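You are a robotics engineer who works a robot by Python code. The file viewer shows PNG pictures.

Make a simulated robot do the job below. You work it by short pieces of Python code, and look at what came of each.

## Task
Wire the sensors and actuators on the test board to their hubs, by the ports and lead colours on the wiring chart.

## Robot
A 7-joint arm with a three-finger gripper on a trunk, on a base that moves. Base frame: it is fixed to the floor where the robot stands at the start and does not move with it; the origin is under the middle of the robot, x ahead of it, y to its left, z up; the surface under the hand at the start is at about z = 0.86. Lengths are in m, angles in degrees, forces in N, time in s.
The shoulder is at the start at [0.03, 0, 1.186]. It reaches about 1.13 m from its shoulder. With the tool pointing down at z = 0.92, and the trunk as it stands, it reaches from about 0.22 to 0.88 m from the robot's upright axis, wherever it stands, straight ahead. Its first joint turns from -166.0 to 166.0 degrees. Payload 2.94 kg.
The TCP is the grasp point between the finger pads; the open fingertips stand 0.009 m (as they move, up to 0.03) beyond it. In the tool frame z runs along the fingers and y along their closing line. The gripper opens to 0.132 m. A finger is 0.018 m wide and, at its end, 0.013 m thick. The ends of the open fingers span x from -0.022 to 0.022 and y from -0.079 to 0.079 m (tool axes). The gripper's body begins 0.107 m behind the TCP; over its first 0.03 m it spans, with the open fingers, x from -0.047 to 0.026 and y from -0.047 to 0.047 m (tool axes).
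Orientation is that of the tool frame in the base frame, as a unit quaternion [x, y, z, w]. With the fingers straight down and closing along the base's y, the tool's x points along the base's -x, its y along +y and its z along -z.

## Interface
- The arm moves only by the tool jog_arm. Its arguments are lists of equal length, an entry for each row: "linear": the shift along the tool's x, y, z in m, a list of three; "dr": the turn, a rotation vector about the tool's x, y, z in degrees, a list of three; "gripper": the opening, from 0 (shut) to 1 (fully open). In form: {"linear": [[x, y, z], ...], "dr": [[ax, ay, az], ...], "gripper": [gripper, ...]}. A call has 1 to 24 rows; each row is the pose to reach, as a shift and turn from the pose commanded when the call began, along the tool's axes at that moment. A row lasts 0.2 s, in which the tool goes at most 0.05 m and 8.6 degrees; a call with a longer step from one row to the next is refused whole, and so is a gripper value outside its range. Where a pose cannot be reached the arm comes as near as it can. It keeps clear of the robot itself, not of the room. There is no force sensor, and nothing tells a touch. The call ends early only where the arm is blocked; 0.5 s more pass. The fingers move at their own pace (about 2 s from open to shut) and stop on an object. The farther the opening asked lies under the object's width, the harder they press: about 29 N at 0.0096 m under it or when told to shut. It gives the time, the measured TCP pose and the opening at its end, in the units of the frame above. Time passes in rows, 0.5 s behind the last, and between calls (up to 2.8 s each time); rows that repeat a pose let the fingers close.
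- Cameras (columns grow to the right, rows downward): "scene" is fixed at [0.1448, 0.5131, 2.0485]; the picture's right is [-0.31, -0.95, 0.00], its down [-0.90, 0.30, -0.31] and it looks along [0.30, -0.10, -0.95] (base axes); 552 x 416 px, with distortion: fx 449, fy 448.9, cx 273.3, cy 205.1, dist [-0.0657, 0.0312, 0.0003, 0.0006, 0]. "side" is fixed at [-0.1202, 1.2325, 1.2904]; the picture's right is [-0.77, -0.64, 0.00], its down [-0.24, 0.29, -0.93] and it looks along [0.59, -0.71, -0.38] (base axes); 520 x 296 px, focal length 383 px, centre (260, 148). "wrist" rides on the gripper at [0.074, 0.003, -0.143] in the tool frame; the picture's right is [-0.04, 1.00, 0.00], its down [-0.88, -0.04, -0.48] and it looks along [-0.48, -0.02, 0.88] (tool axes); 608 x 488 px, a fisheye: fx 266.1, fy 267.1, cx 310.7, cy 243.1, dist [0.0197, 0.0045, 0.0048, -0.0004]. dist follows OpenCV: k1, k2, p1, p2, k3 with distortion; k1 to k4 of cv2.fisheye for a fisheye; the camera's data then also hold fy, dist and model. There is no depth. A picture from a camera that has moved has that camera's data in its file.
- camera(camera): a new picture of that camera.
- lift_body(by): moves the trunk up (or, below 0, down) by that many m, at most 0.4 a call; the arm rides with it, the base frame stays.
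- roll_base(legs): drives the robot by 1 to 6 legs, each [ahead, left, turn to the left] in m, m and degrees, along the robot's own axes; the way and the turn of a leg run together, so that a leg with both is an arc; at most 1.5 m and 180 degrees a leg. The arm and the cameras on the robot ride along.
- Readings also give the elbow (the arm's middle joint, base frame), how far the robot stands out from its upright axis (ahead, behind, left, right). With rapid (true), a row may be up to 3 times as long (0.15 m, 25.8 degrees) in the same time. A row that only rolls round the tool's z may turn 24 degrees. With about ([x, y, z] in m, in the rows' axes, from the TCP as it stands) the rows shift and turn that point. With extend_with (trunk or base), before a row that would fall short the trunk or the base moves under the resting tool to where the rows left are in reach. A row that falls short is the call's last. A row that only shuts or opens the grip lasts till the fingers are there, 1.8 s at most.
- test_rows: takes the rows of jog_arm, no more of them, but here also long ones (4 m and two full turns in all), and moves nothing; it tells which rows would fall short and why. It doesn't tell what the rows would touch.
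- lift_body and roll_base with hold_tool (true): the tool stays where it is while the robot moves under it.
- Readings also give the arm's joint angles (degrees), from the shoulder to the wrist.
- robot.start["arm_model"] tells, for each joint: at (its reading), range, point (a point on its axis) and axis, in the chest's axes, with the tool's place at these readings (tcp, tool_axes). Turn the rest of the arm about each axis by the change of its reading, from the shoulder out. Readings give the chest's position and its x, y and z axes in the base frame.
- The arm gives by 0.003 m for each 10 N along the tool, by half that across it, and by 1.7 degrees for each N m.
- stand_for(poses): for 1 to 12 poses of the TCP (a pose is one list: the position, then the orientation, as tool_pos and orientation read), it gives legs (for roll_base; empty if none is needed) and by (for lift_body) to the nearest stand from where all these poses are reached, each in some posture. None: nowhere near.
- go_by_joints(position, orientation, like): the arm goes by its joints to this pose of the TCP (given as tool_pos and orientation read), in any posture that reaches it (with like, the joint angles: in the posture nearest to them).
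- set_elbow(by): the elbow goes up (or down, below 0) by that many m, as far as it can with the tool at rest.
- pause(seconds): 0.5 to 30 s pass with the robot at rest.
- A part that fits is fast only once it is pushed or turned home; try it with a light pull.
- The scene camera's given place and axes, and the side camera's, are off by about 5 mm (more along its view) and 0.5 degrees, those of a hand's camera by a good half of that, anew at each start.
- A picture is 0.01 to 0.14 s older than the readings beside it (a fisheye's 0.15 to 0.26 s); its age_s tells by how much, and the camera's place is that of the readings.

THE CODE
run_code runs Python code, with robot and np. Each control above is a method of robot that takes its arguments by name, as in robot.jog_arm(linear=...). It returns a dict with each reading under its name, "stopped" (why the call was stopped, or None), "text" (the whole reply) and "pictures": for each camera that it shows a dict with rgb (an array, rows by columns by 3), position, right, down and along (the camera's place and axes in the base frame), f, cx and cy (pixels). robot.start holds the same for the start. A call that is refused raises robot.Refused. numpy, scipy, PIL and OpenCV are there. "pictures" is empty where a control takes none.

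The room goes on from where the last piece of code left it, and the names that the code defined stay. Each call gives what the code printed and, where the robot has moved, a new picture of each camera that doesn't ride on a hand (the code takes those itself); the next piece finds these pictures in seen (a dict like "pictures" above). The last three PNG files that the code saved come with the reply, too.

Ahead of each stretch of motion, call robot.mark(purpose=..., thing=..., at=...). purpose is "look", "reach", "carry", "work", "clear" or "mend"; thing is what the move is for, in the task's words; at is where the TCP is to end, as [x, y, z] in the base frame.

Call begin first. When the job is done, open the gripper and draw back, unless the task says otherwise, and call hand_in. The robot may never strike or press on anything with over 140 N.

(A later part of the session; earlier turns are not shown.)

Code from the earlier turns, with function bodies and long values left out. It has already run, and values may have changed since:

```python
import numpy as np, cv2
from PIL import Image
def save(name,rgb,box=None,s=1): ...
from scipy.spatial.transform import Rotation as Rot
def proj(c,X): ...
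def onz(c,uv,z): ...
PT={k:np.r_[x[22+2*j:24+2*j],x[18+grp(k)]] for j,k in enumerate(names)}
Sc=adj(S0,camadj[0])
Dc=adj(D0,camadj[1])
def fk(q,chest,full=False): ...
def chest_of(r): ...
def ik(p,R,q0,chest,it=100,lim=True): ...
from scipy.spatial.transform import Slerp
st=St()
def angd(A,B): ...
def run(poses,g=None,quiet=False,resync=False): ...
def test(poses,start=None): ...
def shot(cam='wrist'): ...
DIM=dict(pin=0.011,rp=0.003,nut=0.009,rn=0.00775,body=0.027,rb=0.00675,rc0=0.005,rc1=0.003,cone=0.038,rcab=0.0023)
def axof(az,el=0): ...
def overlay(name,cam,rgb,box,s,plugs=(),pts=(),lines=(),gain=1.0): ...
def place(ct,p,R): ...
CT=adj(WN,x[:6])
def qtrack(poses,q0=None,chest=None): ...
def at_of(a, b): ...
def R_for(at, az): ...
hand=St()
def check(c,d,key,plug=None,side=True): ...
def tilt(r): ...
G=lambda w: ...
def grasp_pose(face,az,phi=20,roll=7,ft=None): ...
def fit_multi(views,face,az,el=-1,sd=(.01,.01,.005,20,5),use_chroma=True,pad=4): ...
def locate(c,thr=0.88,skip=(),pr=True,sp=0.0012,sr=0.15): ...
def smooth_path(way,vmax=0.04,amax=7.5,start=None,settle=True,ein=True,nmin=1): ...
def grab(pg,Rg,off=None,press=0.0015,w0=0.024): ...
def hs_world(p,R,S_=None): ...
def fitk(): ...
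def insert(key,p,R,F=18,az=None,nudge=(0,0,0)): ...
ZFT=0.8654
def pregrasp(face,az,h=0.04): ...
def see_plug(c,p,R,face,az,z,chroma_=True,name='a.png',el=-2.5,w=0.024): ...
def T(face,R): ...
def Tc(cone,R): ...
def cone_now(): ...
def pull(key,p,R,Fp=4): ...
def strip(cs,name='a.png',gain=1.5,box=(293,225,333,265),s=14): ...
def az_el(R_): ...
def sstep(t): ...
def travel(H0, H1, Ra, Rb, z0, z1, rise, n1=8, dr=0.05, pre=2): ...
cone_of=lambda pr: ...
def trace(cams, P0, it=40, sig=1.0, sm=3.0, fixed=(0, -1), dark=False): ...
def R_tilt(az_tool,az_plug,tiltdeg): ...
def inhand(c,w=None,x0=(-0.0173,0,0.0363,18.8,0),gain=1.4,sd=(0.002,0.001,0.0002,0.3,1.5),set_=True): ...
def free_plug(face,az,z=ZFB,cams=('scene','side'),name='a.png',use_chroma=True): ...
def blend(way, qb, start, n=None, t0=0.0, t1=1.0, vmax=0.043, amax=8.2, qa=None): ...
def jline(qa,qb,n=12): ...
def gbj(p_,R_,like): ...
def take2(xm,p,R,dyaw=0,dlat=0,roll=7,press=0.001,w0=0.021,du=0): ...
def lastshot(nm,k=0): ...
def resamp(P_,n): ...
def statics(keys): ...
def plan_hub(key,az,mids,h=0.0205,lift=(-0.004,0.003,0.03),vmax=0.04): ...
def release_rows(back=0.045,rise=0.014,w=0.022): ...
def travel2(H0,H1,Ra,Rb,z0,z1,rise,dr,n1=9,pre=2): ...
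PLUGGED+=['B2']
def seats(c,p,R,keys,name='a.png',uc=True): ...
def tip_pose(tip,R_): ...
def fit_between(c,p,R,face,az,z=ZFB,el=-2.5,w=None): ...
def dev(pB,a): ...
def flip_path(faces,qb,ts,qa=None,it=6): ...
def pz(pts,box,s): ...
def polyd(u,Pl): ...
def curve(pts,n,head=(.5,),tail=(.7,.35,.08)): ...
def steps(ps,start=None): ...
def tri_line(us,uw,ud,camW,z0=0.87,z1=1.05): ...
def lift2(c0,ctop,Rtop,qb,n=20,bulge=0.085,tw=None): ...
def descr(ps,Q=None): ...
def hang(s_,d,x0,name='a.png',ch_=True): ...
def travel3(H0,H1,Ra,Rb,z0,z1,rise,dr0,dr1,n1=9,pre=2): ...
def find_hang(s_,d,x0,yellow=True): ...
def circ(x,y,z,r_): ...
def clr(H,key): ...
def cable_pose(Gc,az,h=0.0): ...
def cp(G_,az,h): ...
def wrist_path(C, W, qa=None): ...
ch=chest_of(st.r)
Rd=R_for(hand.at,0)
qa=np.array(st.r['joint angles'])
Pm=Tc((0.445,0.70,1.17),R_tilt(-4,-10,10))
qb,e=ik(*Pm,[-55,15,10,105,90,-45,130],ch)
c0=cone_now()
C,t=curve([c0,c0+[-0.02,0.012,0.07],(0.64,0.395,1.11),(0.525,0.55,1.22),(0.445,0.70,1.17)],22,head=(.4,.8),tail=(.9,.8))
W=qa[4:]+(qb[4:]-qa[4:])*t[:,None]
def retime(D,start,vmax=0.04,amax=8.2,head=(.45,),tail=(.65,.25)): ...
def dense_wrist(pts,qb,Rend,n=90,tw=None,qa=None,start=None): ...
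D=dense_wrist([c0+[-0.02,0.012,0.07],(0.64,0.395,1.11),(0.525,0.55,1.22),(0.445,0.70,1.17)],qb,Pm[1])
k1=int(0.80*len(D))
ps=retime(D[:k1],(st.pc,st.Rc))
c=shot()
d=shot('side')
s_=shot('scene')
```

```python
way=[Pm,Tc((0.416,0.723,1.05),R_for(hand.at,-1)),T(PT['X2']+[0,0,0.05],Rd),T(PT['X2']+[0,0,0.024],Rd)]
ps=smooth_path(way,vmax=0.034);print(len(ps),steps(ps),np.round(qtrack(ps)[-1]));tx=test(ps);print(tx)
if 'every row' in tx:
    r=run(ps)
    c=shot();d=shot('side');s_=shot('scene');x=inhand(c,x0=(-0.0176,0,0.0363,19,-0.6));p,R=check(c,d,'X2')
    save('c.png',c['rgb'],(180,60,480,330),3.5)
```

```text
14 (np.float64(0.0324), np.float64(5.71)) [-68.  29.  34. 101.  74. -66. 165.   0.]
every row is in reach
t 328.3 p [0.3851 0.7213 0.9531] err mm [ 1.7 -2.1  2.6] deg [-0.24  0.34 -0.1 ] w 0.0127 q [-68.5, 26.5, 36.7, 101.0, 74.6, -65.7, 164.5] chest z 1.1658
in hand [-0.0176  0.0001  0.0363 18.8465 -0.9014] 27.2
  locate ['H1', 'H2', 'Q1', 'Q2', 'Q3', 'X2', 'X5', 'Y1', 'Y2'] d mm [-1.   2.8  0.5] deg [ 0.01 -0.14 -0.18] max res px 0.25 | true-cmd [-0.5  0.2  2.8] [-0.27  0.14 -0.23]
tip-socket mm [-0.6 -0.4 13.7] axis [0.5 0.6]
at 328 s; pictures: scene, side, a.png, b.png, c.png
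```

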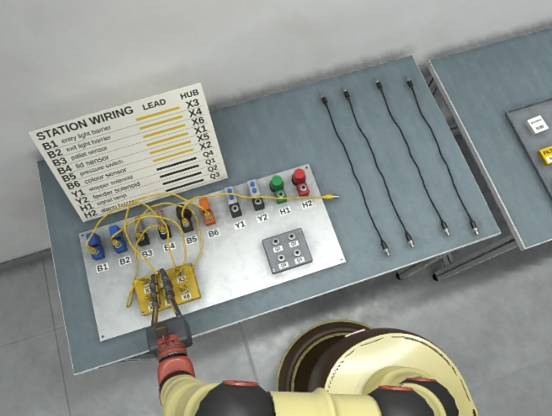

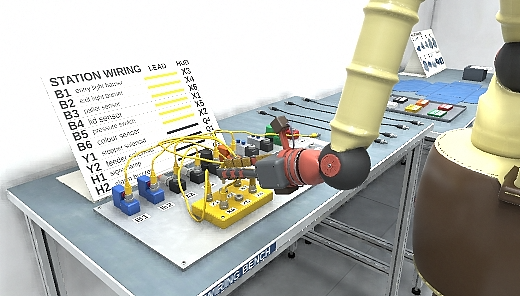

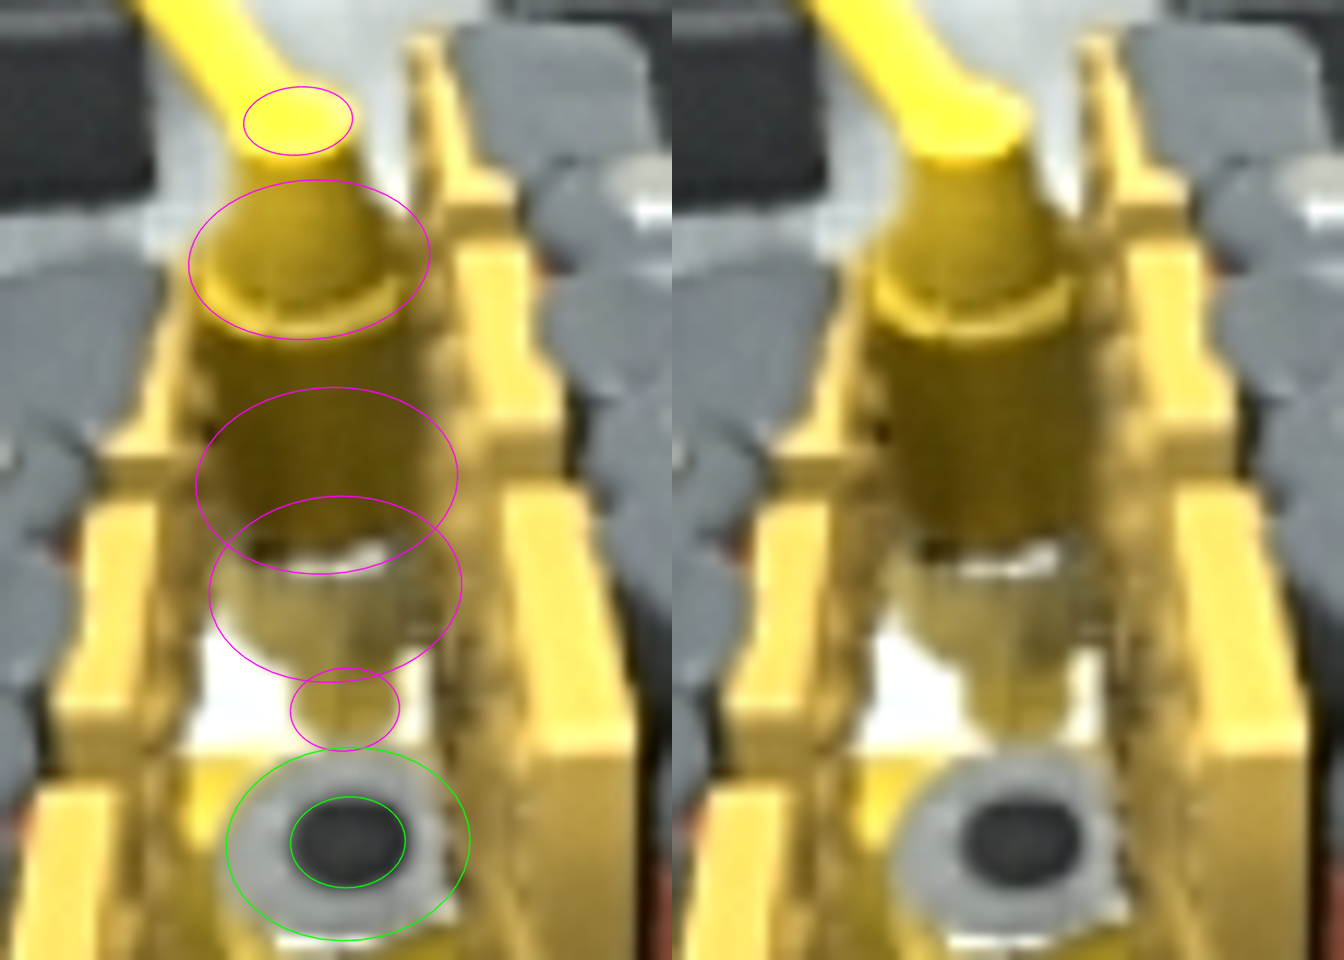

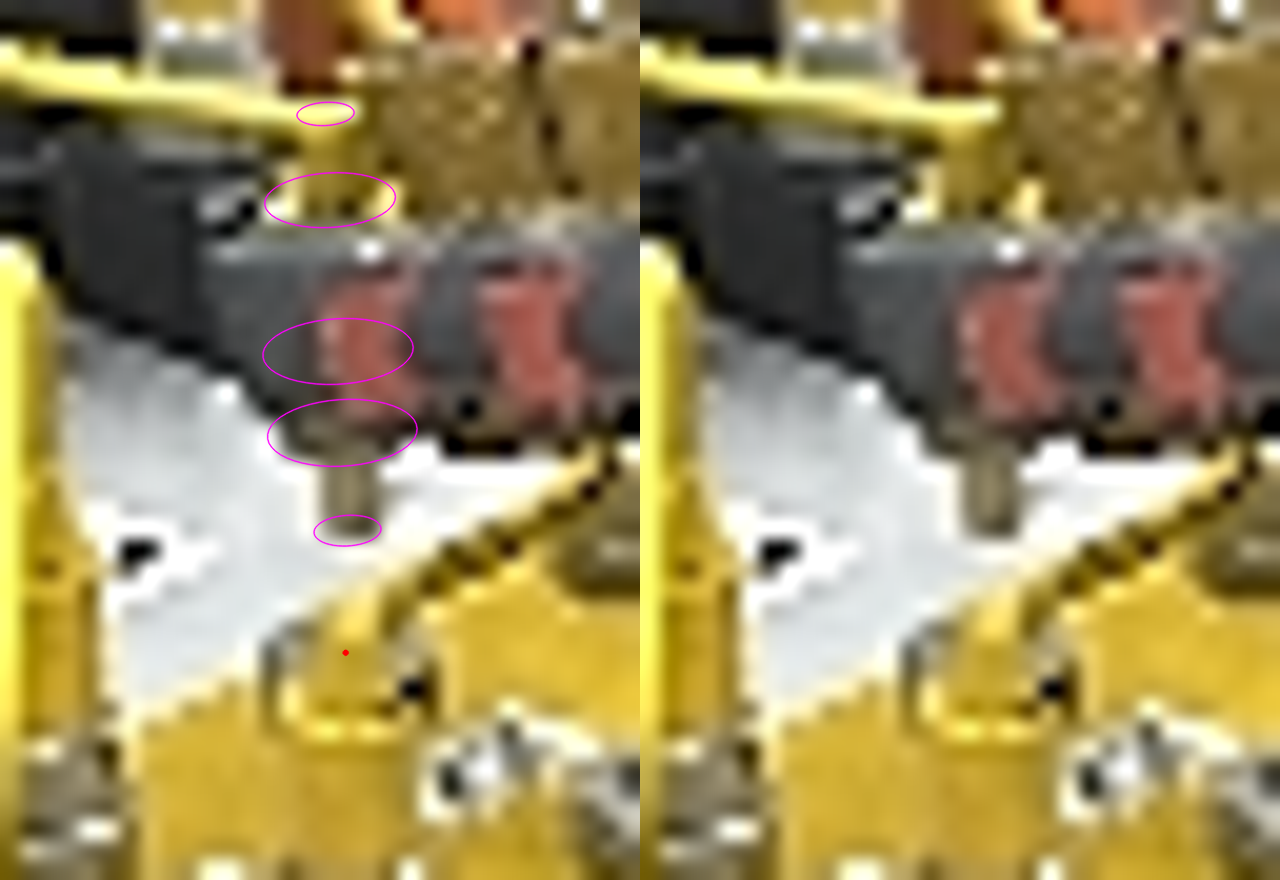

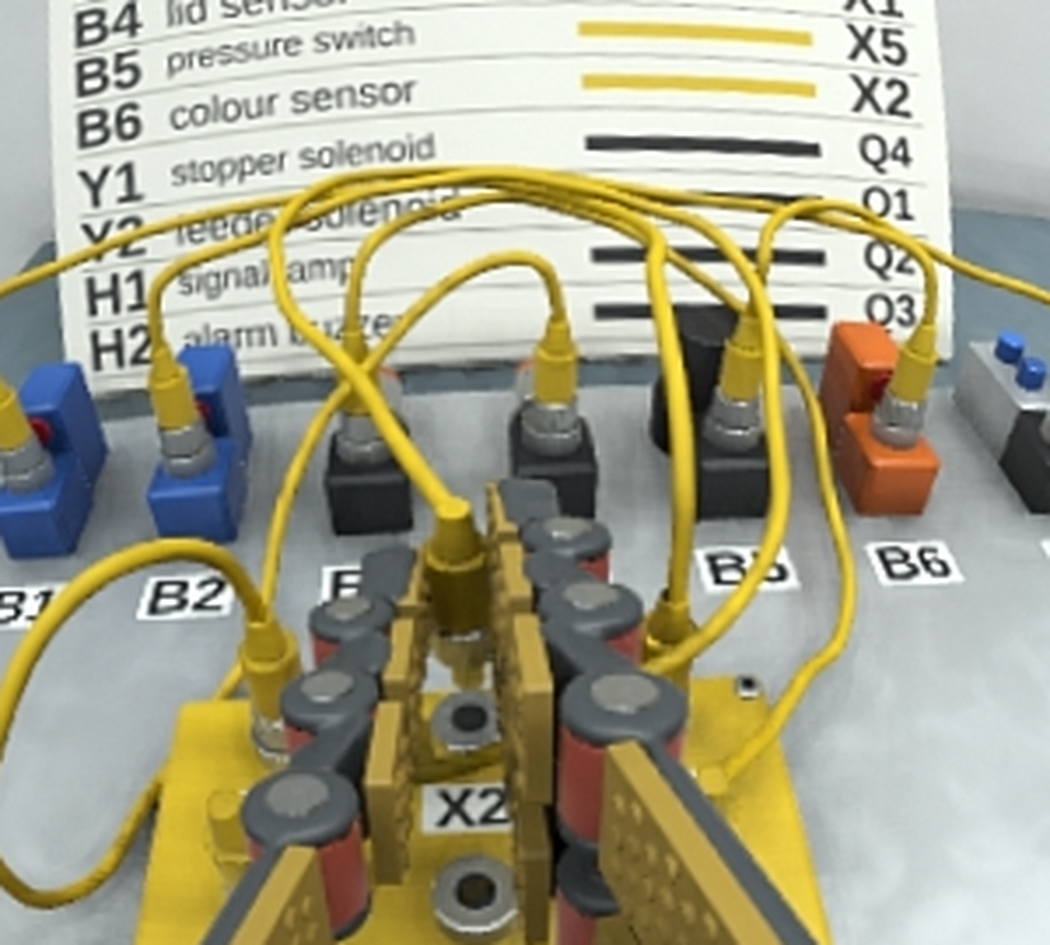

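```python
H=hs_world(*T(PT['X2'],R_for(hand.at,0)));cl={k:clr(H,k)[0] for k in ['X1','X3','X4','X6']};print(cl)
if min(cl.values())>5:
    r=insert('X2',p,R,F=13,az=0)
    cA=shot();d=shot('side');p,R=check(cA,d,'X2',side=False);save('c.png',cA['rgb'],(180,60,480,330),3.5)
```

```text
{'X1': np.float64(17.1), 'X3': np.float64(16.1), 'X4': np.float64(8.4), 'X6': np.float64(9.5)}
t 330.4 p [0.3838 0.7231 0.9265] err mm [ 1.   0.7 10.8] deg [ 0.13 -1.65  0.07] w 0.0127 q [-68.6, 31.1, 38.2, 97.9, 72.7, -67.7, 168.3] chest z 1.173
tilt change [-2.  -2.7]
  locate ['H1', 'H2', 'Q1', 'X5', 'Y1', 'Y2'] d mm [-1.   1.2  0.2] deg [ 0.    0.01 -0.11] max res px 0.15 | true-cmd [-1.1  0.9 10.6] [ 0.08 -1.65 -0.03]
tip-socket mm [ -1.   -0.2 -12.7] axis [-0.7 -0. ]
at 330 s; pictures: scene, side, a.png, c.png
```

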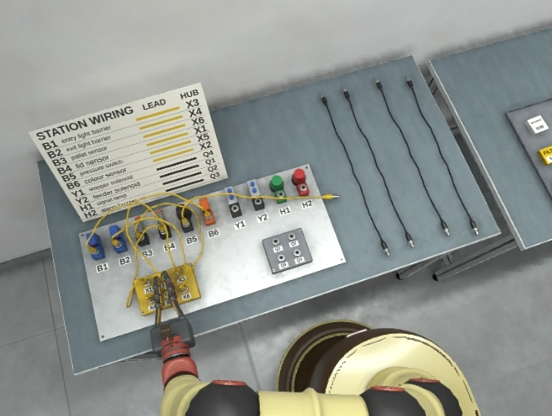

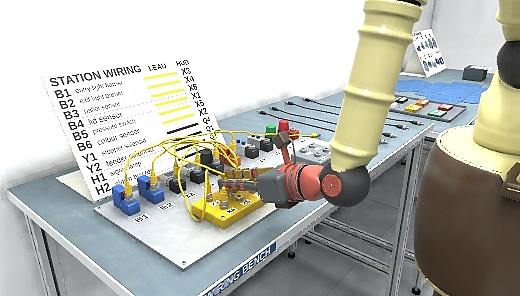

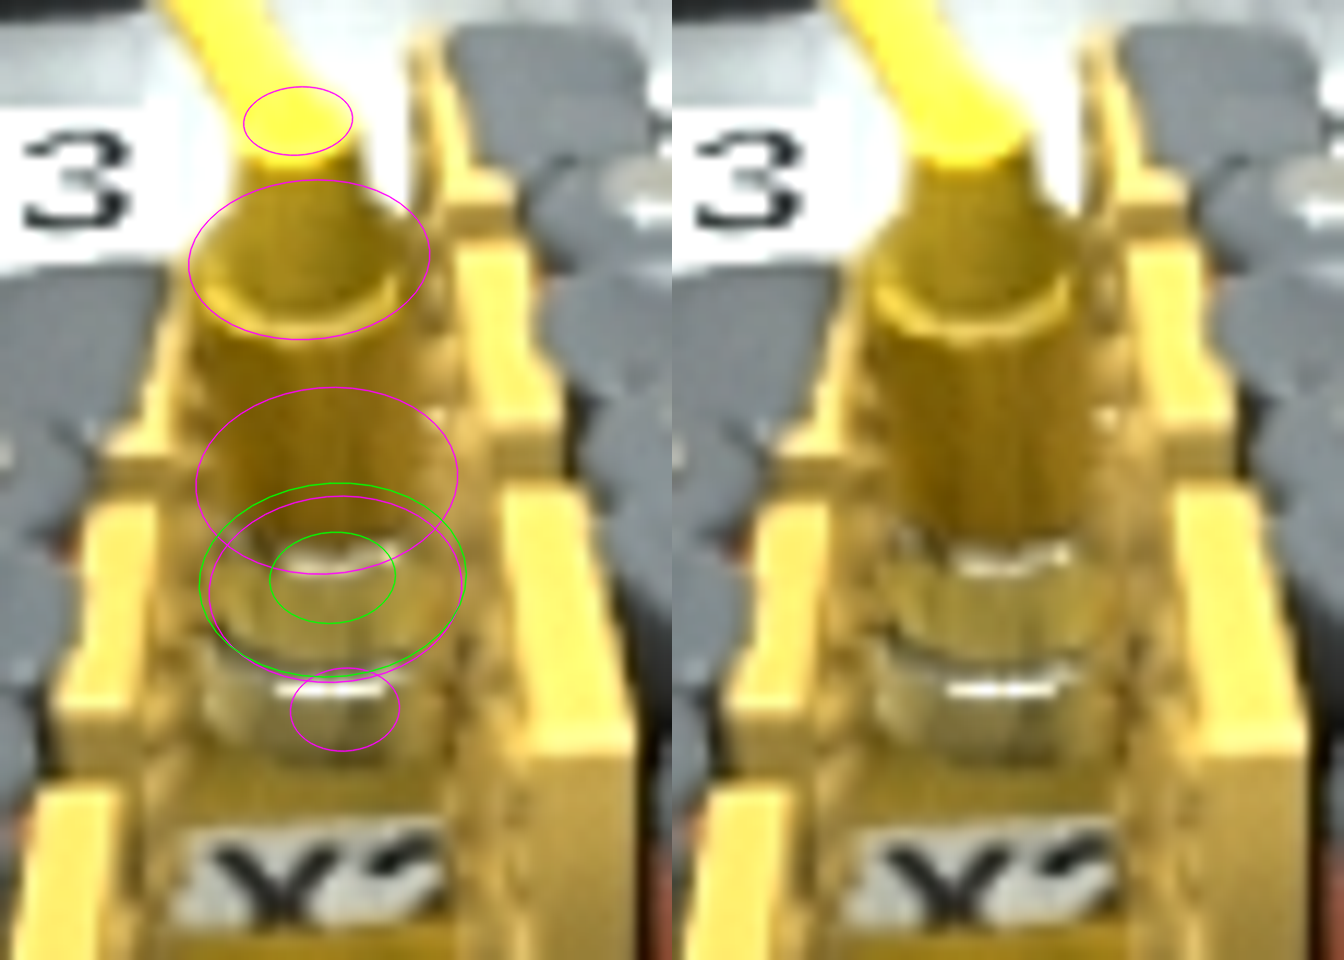

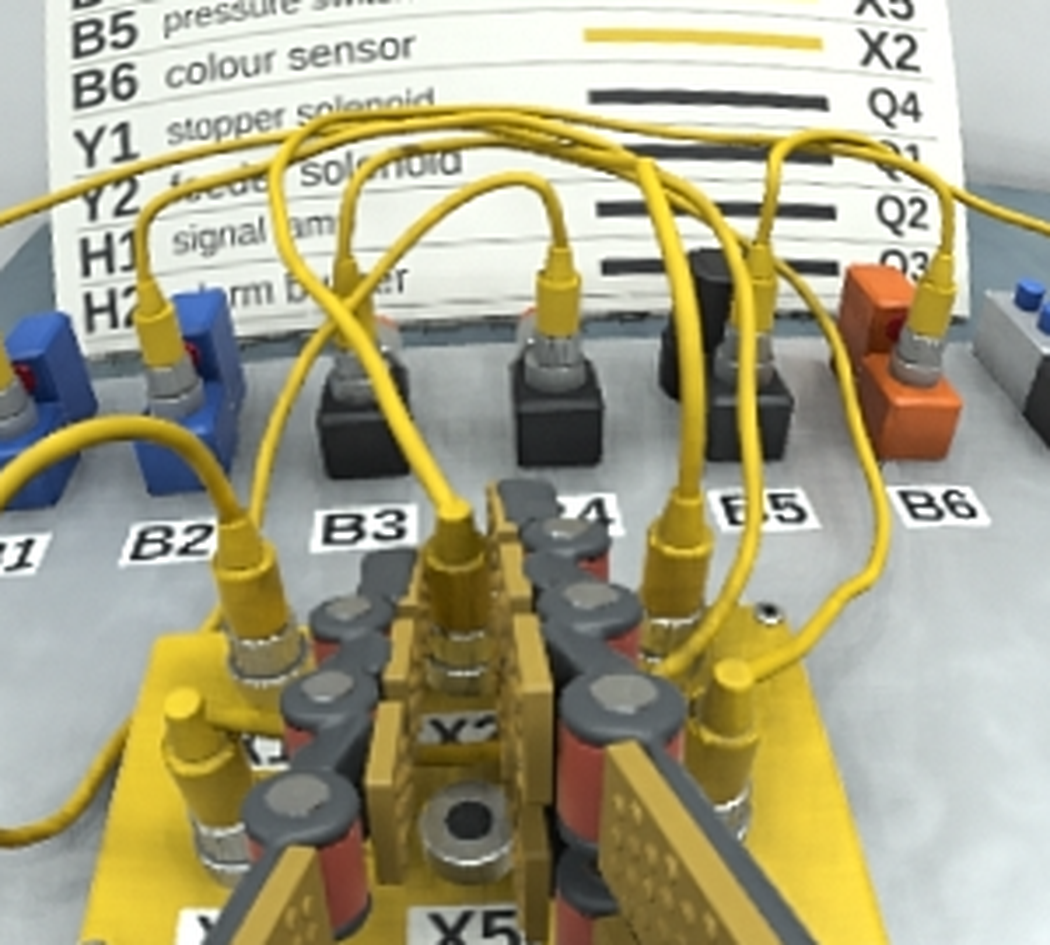

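```python
r=pull('X2',p,R,Fp=4)
c=shot();p,R=locate(c);strip([cA,c],name='b.png');print((p+R@hand.ft-PT['X2'])*1e3)
f0=np.ravel(onz(Sc,np.array([160+1045/6,80+699/6]),ZFT));print(f0)
x8=free_plug(f0,75,z=ZFT+0.001)
```

```text
t 331.3 p [0.384  0.7231 0.9267] err mm [ 0.6 -0.5  0.4] deg [-0.33  0.11  0.33] w 0.0127 q [-68.6, 30.3, 38.5, 98.6, 72.4, -67.4, 168.5] chest z 1.1731
tilt change [ 0.2 -0.3]
  locate ['H1', 'H2', 'Q1', 'X5', 'Y1', 'Y2'] d mm [-0.9  0.8  0.1] deg [ 0.   -0.2  -0.17] max res px 0.17 | true-cmd [-1.9 -0.3  0.4] [-0.39 -0.05  0.16]
[-1.3764  0.0376  0.5943]
[0.4888 0.218  0.8654]
free plug [ 0.4896  0.2177  0.8664 73.5367 -2.4999] 5.8
at 331 s; pictures: scene, side, b.png, a.png
```

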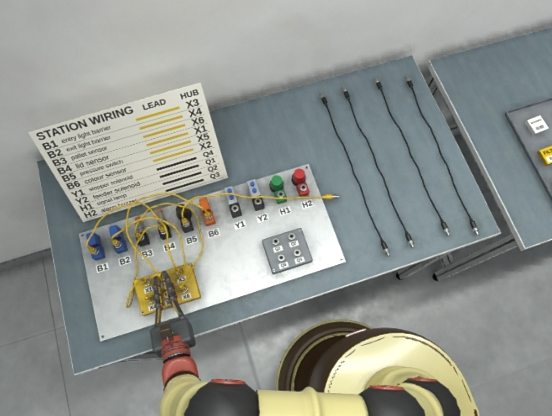

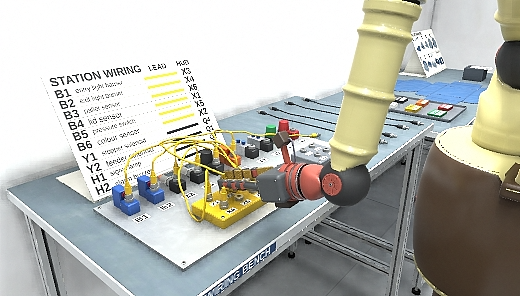

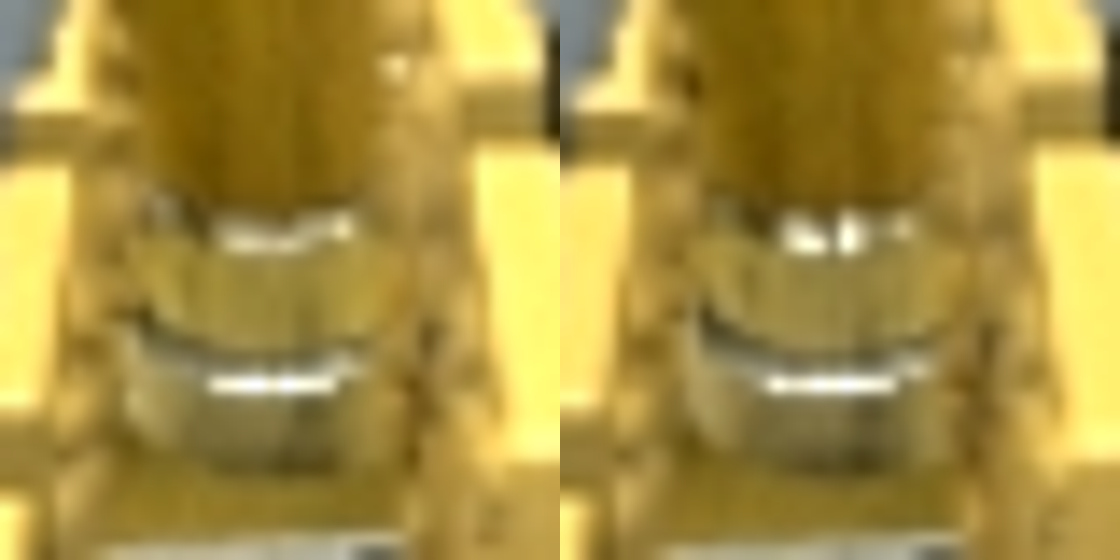

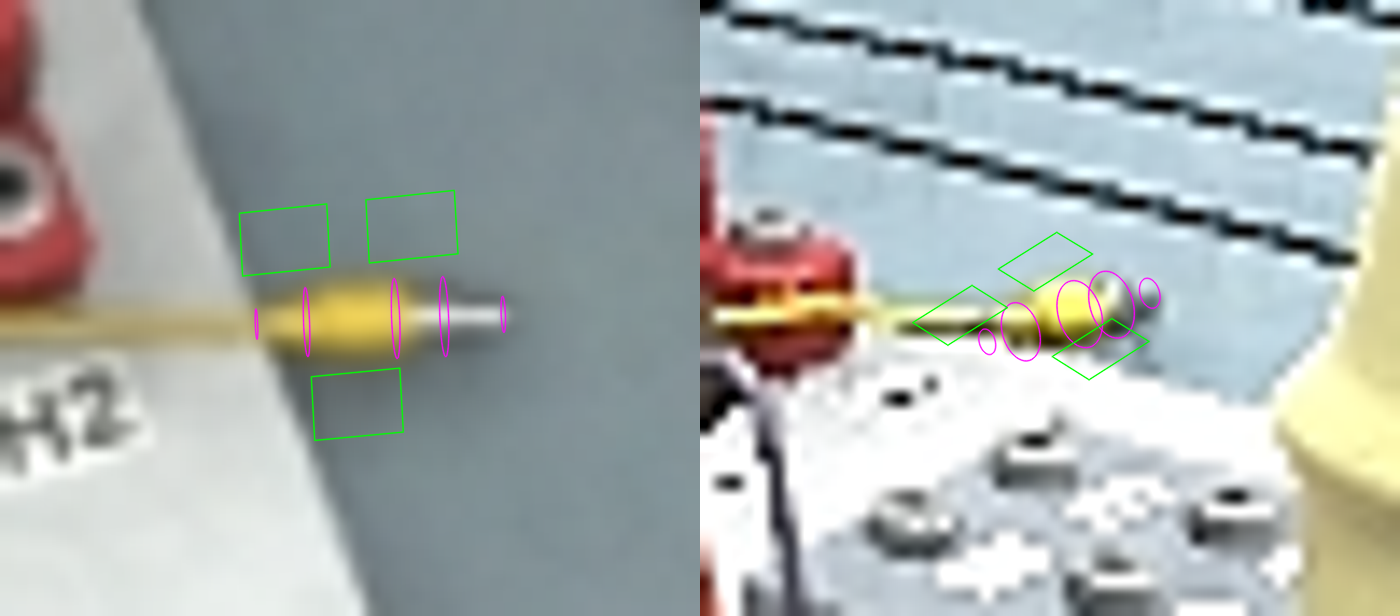

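```python
PLUGGED.append('X2')
pre_,gs,w1=release_rows(0.07,0.03,0.0195)
b1=smooth_path([w1],start=st.neutral,vmax=0.03)
robot.mark(purpose='clear',thing='plug in X2',at=w1[0].tolist())
r=run(pre_+b1,g=[0,G(0.0195)]+[G(0.0195)]*len(b1))
c=shot();p,R=locate(c);seats(c,p,R,['X2','X1','X3','X4'],name='b.png');save('c.png',c['rgb'],(180,60,480,330),3.5)
pg,Rg=pregrasp(np.r_[x8[:2],ZFT],x8[3]);ch=chest_of(st.r);qb,e=ik(pg,Rg,[10,20,15,110,-35,35,120],ch);print(np.round(qb),e)
cb=cone_of((pg,Rg))
D=dense_wrist([(0.345,0.66,1.01),(0.42,0.48,1.05),(0.49,0.32,0.99),cb],qb,Rg)
ps=retime(D,(st.pc,st.Rc),vmax=0.044,tail=(.65,.25,.03));print(len(ps),steps(ps));descr(ps);print(test(ps))
```

```text
t 333.2 p [0.3132 0.7238 0.9548] err mm [0.  0.9 0.9] deg [0.   0.1  0.21] w 0.0195 q [-76.8, 24.9, 38.8, 103.4, 80.7, -68.6, 168.0] chest z 1.1717
  locate ['H1', 'Q1', 'Q2', 'Q3', 'Q4', 'X5', 'Y1', 'Y2'] d mm [-0.1 -0.1 -0.2] deg [-0.05 -0.03 -0.08] max res px 0.23 | true-cmd [-1.3 -0.5  0.2] [-0.12  0.21  0.17]
X2 gap mm -1.18 rms 21.4
X1 gap mm -0.97 rms 24.1
X3 gap mm -0.74 rms 25.7
X4 gap mm -1.22 rms 25.0
[ -6.  26.  17. 104. -34.  40. 142.] 1.9483975622344233e-06
19 (np.float64(0.0434), np.float64(8.1))
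[0.341 0.711 0.974] plug az   19 tilt   2 | fingers az    3 pitch  21 [-75.  21.  39. 107.  78. -66. 167.   0.]
[0.342 0.68  0.997] plug az   21 tilt   8 | fingers az    8 pitch  26 [-71.  11.  39. 117.  70. -58. 165.   0.]
[0.348 0.646 1.017] plug az   20 tilt  12 | fingers az   12 pitch  31 [-65.   3.  38. 124.  62. -51. 163.   0.]
[0.36  0.61  1.033] plug az   21 tilt  16 | fingers az   15 pitch  35 [-58.  -4.  36. 130.  54. -43. 162.   0.]
[0.376 0.572 1.043] plug az   23 tilt  19 | fingers az   17 pitch  38 [-49.  -9.  35. 133.  46. -35. 159.   0.]
[0.393 0.534 1.049] plug az   27 tilt  23 | fingers az   18 pitch  41 [-39. -12.  33. 134.  37. -27. 157.   0.]
[0.412 0.496 1.051] plug az   32 tilt  27 | fingers az   17 pitch  45 [-30. -14.  32. 134.  29. -19. 155.   0.]
[0.431 0.458 1.048] plug az   38 tilt  32 | fingers az   16 pitch  49 [-22. -13.  31. 131.  21. -10. 153.   0.]
[0.449 0.42  1.041] plug az   43 tilt  38 | fingers az   14 pitch  55 [-15. -11.  30. 128.  15.  -2. 149.   0.]
[0.465 0.385 1.03 ] plug az   47 tilt  46 | fingers az   10 pitch  60 [-10.  -5.  24. 126.   4.   4. 150.   0.]
[0.477 0.356 1.016] plug az   51 tilt  53 | fingers az    5 pitch  65 [ -7.  -1.  23. 123.  -3.  11. 149.   0.]
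[0.486 0.332 1.   ] plug az   55 tilt  60 | fingers az   -3 pitch  70 [ -5.   4.  22. 119. -10.  17. 148.   0.]
[0.492 0.311 0.982] plug az   59 tilt  66 | fingers az  -17 pitch  74 [ -5.   8.  21. 115. -15.  22. 146.   0.]
[0.496 0.294 0.962] plug az   62 tilt  73 | fingers az  -37 pitch  76 [ -4.  12.  21. 111. -20.  27. 145.   0.]
[0.498 0.28  0.943] plug az   66 tilt  79 | fingers az  -60 pitch  76 [ -5.  16.  21. 108. -25.  32. 144.   0.]
[0.499 0.267 0.923] plug az   70 tilt  86 | fingers az  -78 pitch  73 [ -6.  20.  21. 105. -29.  36. 142.   0.]
[0.499 0.259 0.911] plug az   73 tilt  90 | fingers az  -85 pitch  70 [ -6.  23.  21. 103. -32.  39. 142.   0.]
[0.499 0.256 0.906] plug az   74 tilt  91 | fingers az  -88 pitch  69 [ -6.  24.  21. 102. -33.  40. 141.   0.]
[0.499 0.255 0.906] plug az   74 tilt  91 | fingers az  -88 pitch  69 [ -6.  24.  21. 102. -34.  40. 141.   0.]
every row is in reach
at 333 s; pictures: scene, side, b.png, c.png
```

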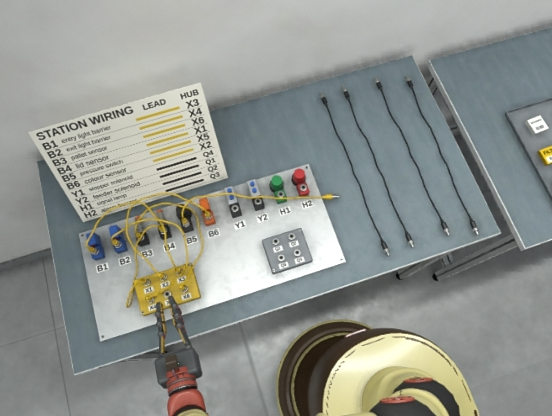

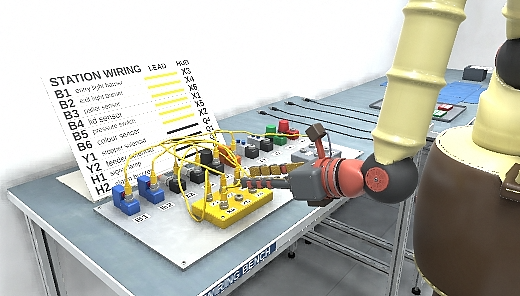

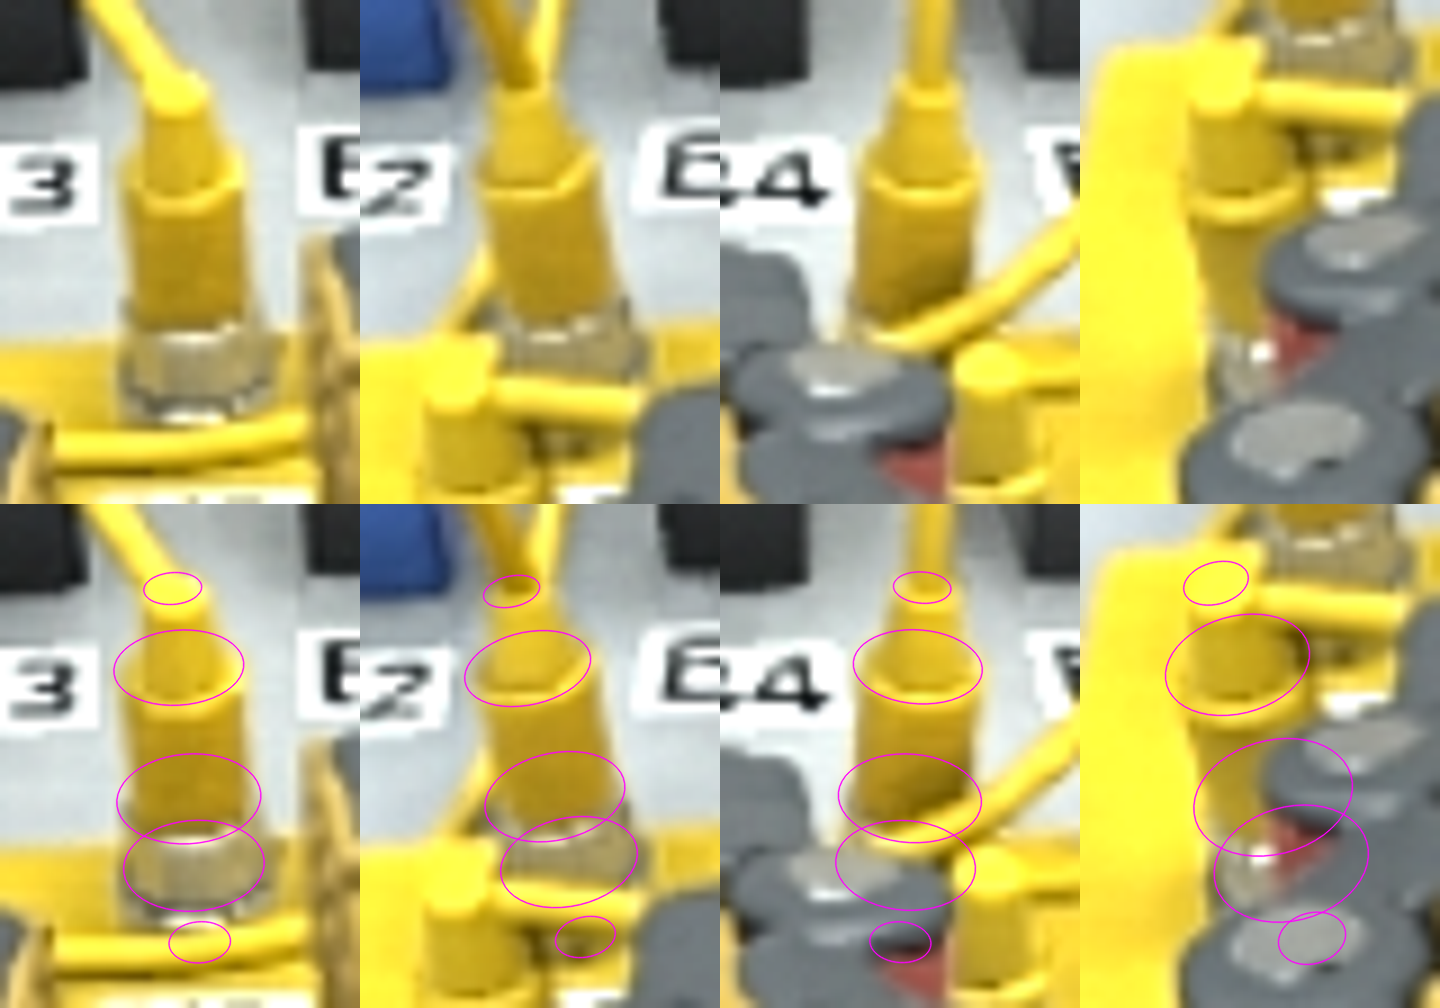

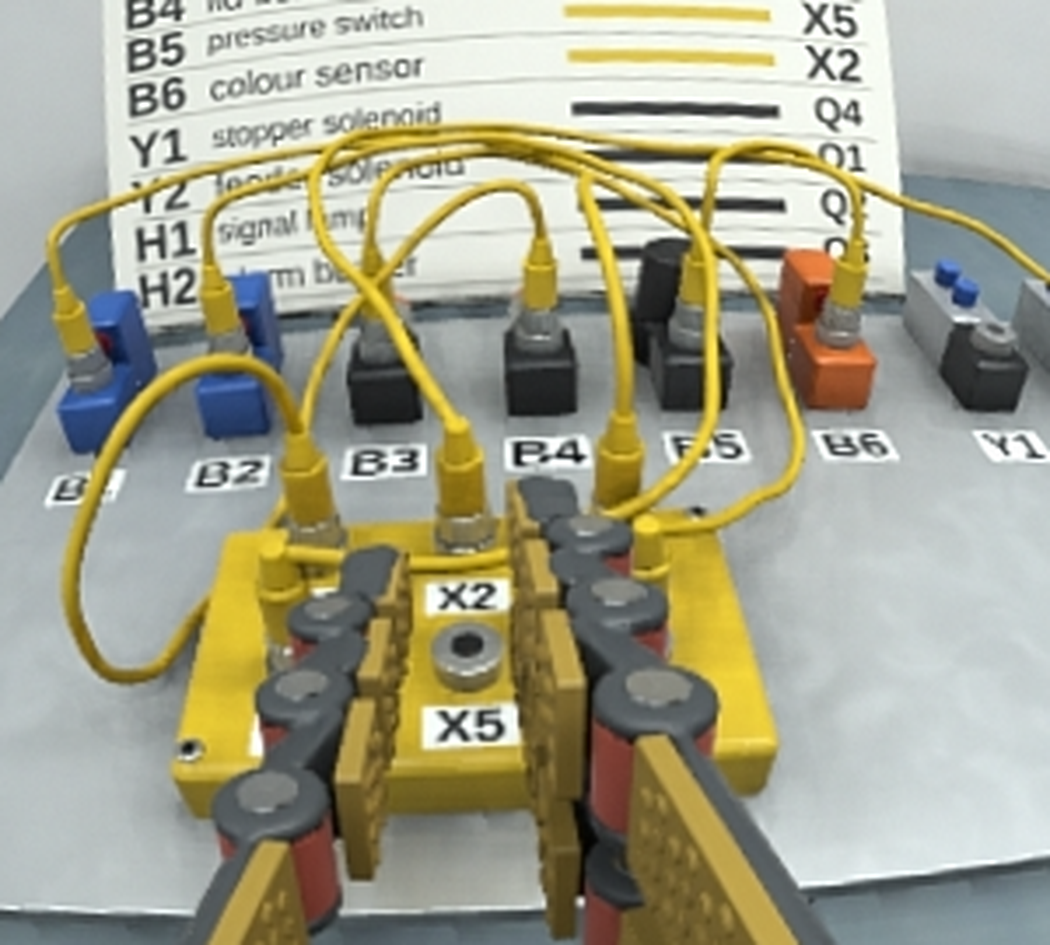

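```python
robot.mark(purpose='reach',thing='free plug of the B5 lead',at=grasp_pose(np.r_[x8[:2],ZFT],x8[3])[0].tolist())
r=run(ps,g=G(0.024))
c=shot();p,R=locate(c);xm=see_plug(c,p,R,np.r_[x8[:2],ZFT],x8[3],ZFT,w=0.024);save('c.png',c['rgb'],None,1.5)
cam=place(CT,p,R);s_=shot('scene');d=shot('side')
xx,e=fit_multi([(cam,c['rgb']),(Dc,d['rgb'])],xm[:3],xm[3],0,sd=(.01,.01,.004,20,15),use_chroma=True);print(xx,e)
u=proj(Dc,xx[:3]+0.015*axof(xx[3]))[0].astype(int)
a=overlay(None,Dc,d['rgb'],(u[0]-20,u[1]-18,u[0]+20,u[1]+18),18,[(xx[:3],axof(*xx[3:]))]);u=proj(cam,xx[:3]+0.015*axof(xx[3]))[0].astype(int)
b=overlay(None,cam,c['rgb'],(u[0]-30,u[1]-36,u[0]+30,u[1]+36),9,[(xx[:3],axof(*xx[3:]))]);Image.fromarray(np.hstack([a,b])).save('b.png')
```

```text
t 338.1 p [0.4946 0.2472 0.9352] err mm [ 1.  -0.8  1. ] deg [-0.2  -0.1   0.17] w 0.0236 q [-6.8, 27.1, 15.7, 106.2, -36.0, 38.1, 144.4] chest z 1.186
  locate ['H2', 'Q2', 'Q4'] d mm [1.8 3.4 0.3] deg [ 0.01 -0.12 -0.35] max res px 0.22 | true-cmd [2.6 1.8 2.5] [-0.24 -0.22 -0.09]
plug [ 0.4894  0.2151  0.8654 76.3368 -2.5006] rms 7.6 moved [-0.2 -2.6 -0. ]
[ 0.4897  0.2164  0.8652 76.3855  2.4038] 6.976550784505429
at 338 s; pictures: scene, side, a.png, c.png, b.png
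```

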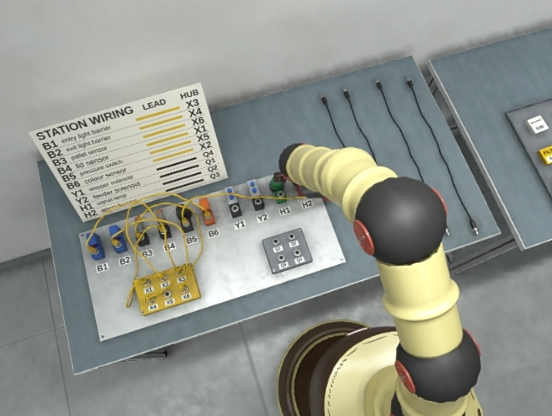

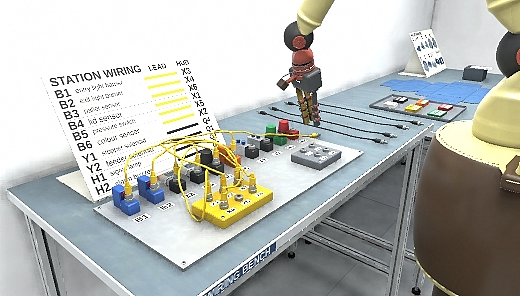

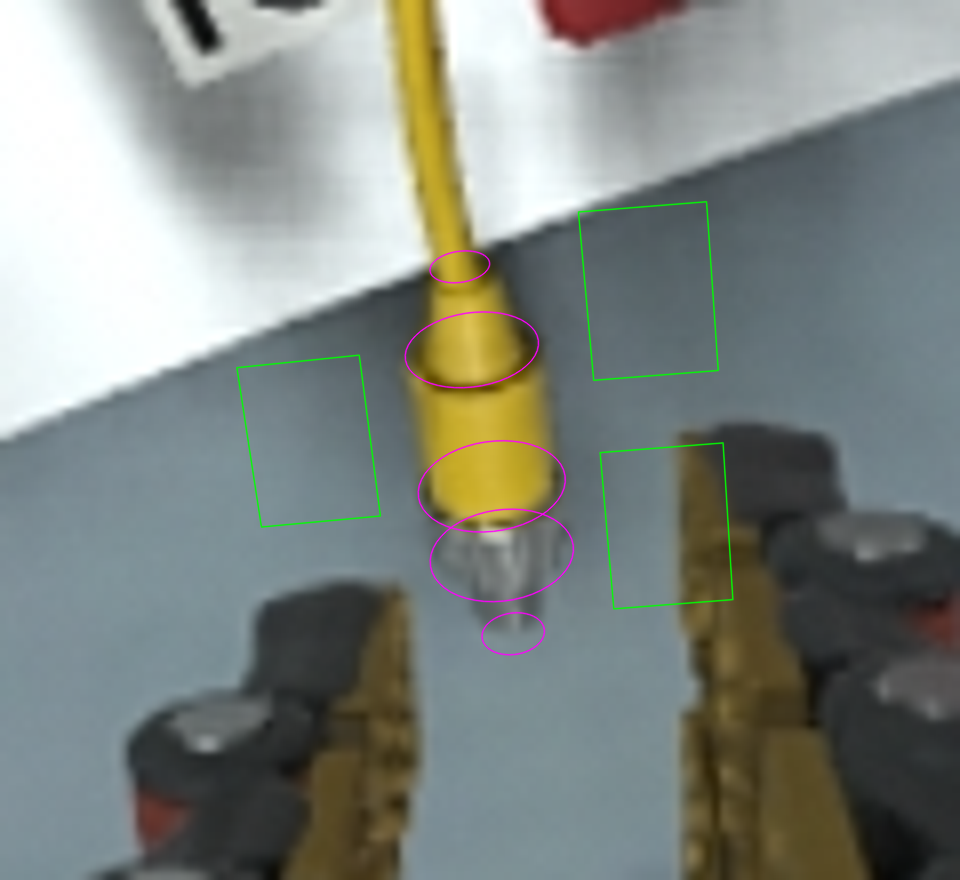

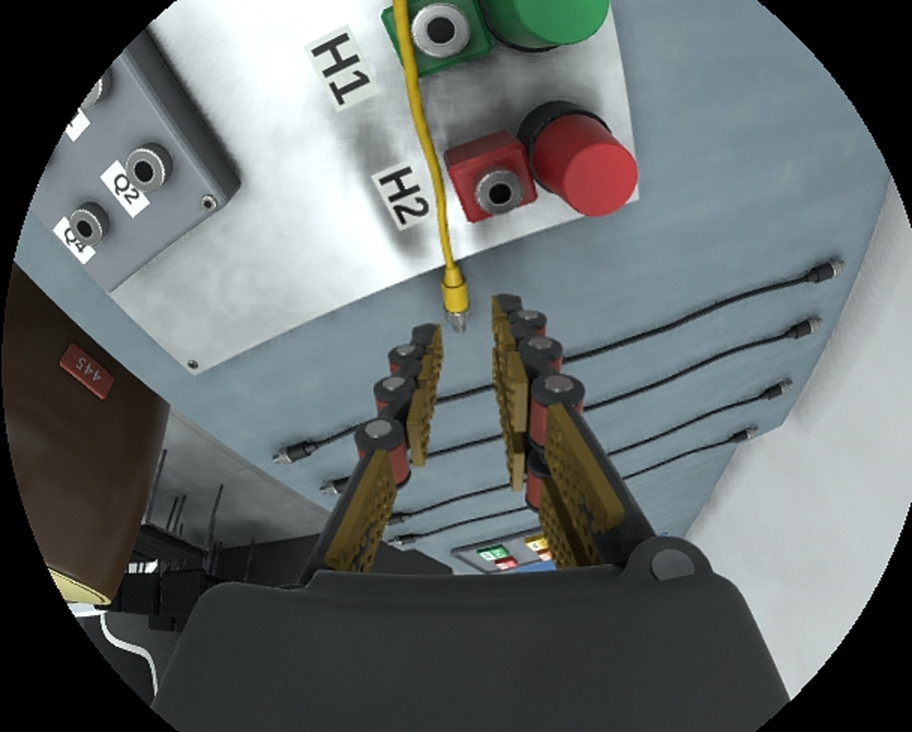

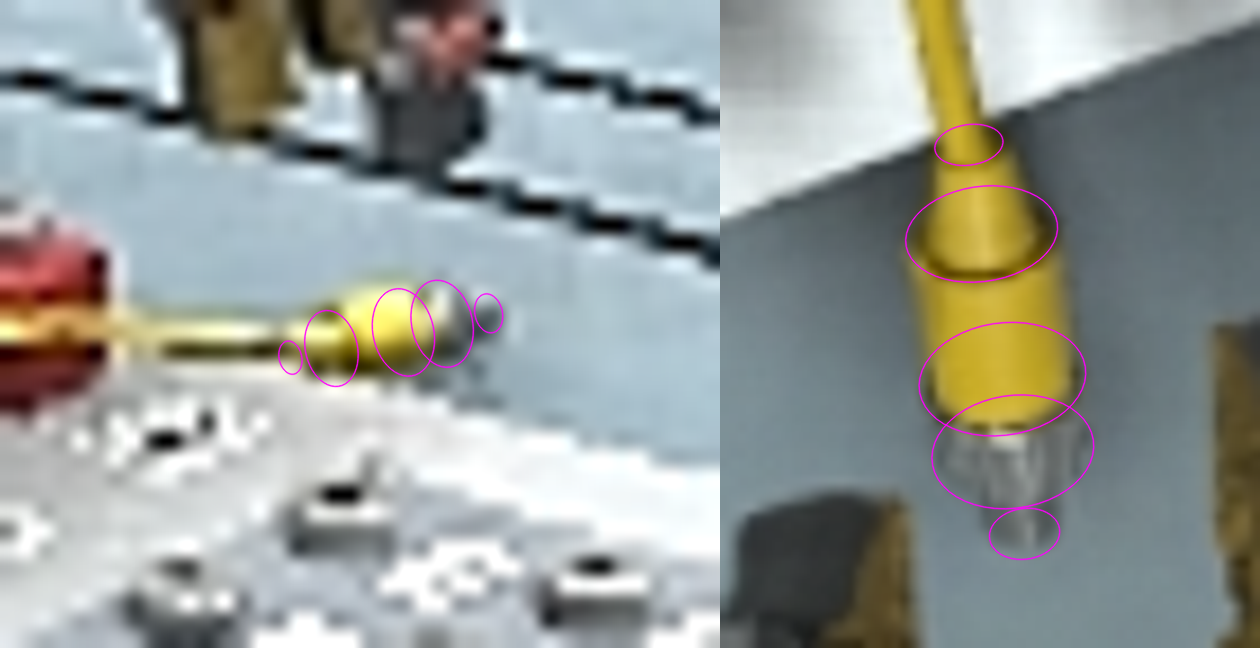

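```python
for el in (0,4,8,12,16):
    xx,e=fit_multi([(cam,c['rgb'])],np.r_[xm[:2],0.865],xm[3],el,sd=(.01,.01,1e-5,20,1e-2),use_chroma=False)
    x2,e2=fit_multi([(Dc,d['rgb'])],xx[:3],xx[3],el,sd=(.002,.002,1e-3,1e-2,1e-2),use_chroma=True)
    print(el,np.round(xx,4),round(e,2),np.round((x2[:3]-xx[:3])*1e3,1),round(e2,2))
ims=[]
for el in (4,12):
    xx,e=fit_multi([(cam,c['rgb'])],np.r_[xm[:2],0.865],xm[3],el,sd=(.01,.01,1e-5,20,1e-2),use_chroma=False)
    u=proj(cam,xx[:3]+0.015*axof(xx[3]))[0].astype(int);ims.append(overlay(None,cam,c['rgb'],(u[0]-20,u[1]-33,u[0]+20,u[1]+33),14,[(xx[:3],axof(*xx[3:]))],gain=1.2))
Image.fromarray(np.hstack(ims)).save('a.png')
```

```text
0 [ 0.4896  0.215   0.865  76.6596  0.0005] 11.51 [1.9 0.4 0.8] 4.52
4 [ 0.49    0.2167  0.865  76.7671  3.9999] 10.55 [ 0.5 -0.2  0.1] 4.66
8 [ 0.4904  0.2183  0.865  76.7958  7.9994] 11.7 [0. 0. 0.] 5.58
12 [ 0.4905  0.219   0.865  76.8527 11.9993] 15.5 [-1.1  1.9  0.2] 7.72
16 [ 0.4907  0.2197  0.865  76.8663 16.0004] 17.16 [0.  0.3 0.1] 9.37
at 338 s; pictures: a.png
```

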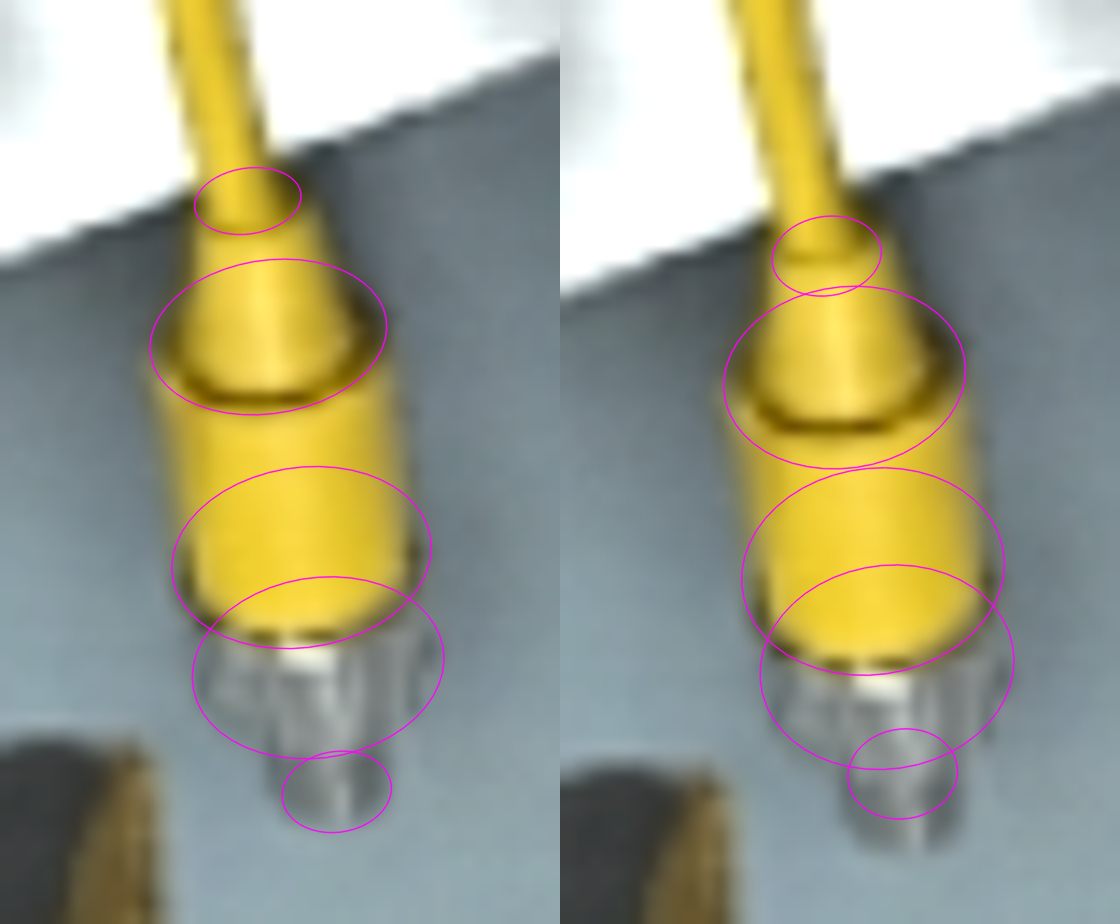

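```python
xm=np.array([0.4898,0.2167,0.8652,76.6,4])
pg,Rg=grasp_pose(xm[:3],xm[3]);t0=tilt(st.r)[0]
r=grab(pg,Rg@R.T@st.Rc,off=p-st.pc,press=0.0007,w0=0.023);print('tilt',np.round((tilt(r)[0]-t0)*1e3,1))
c=shot();x=inhand(c,x0=(-0.0173,0,0.036,25,0),sd=(0.002,0.001,0.0005,2.5,1.5))
```

```text
t 340.2 p [0.492  0.2424 0.8927] err mm [ 1.5 -1.2  2.6] deg [-0.45 -0.21 -0.02] w 0.0131 q [-6.3, 29.7, 18.9, 105.2, -41.4, 33.5, 147.3] chest z 1.1857
tilt [ 0.2 -0.6]
in hand [-0.0165 -0.0001  0.0364 26.6264 -1.0885] 11.3
at 340 s; pictures: scene, side, a.png
```

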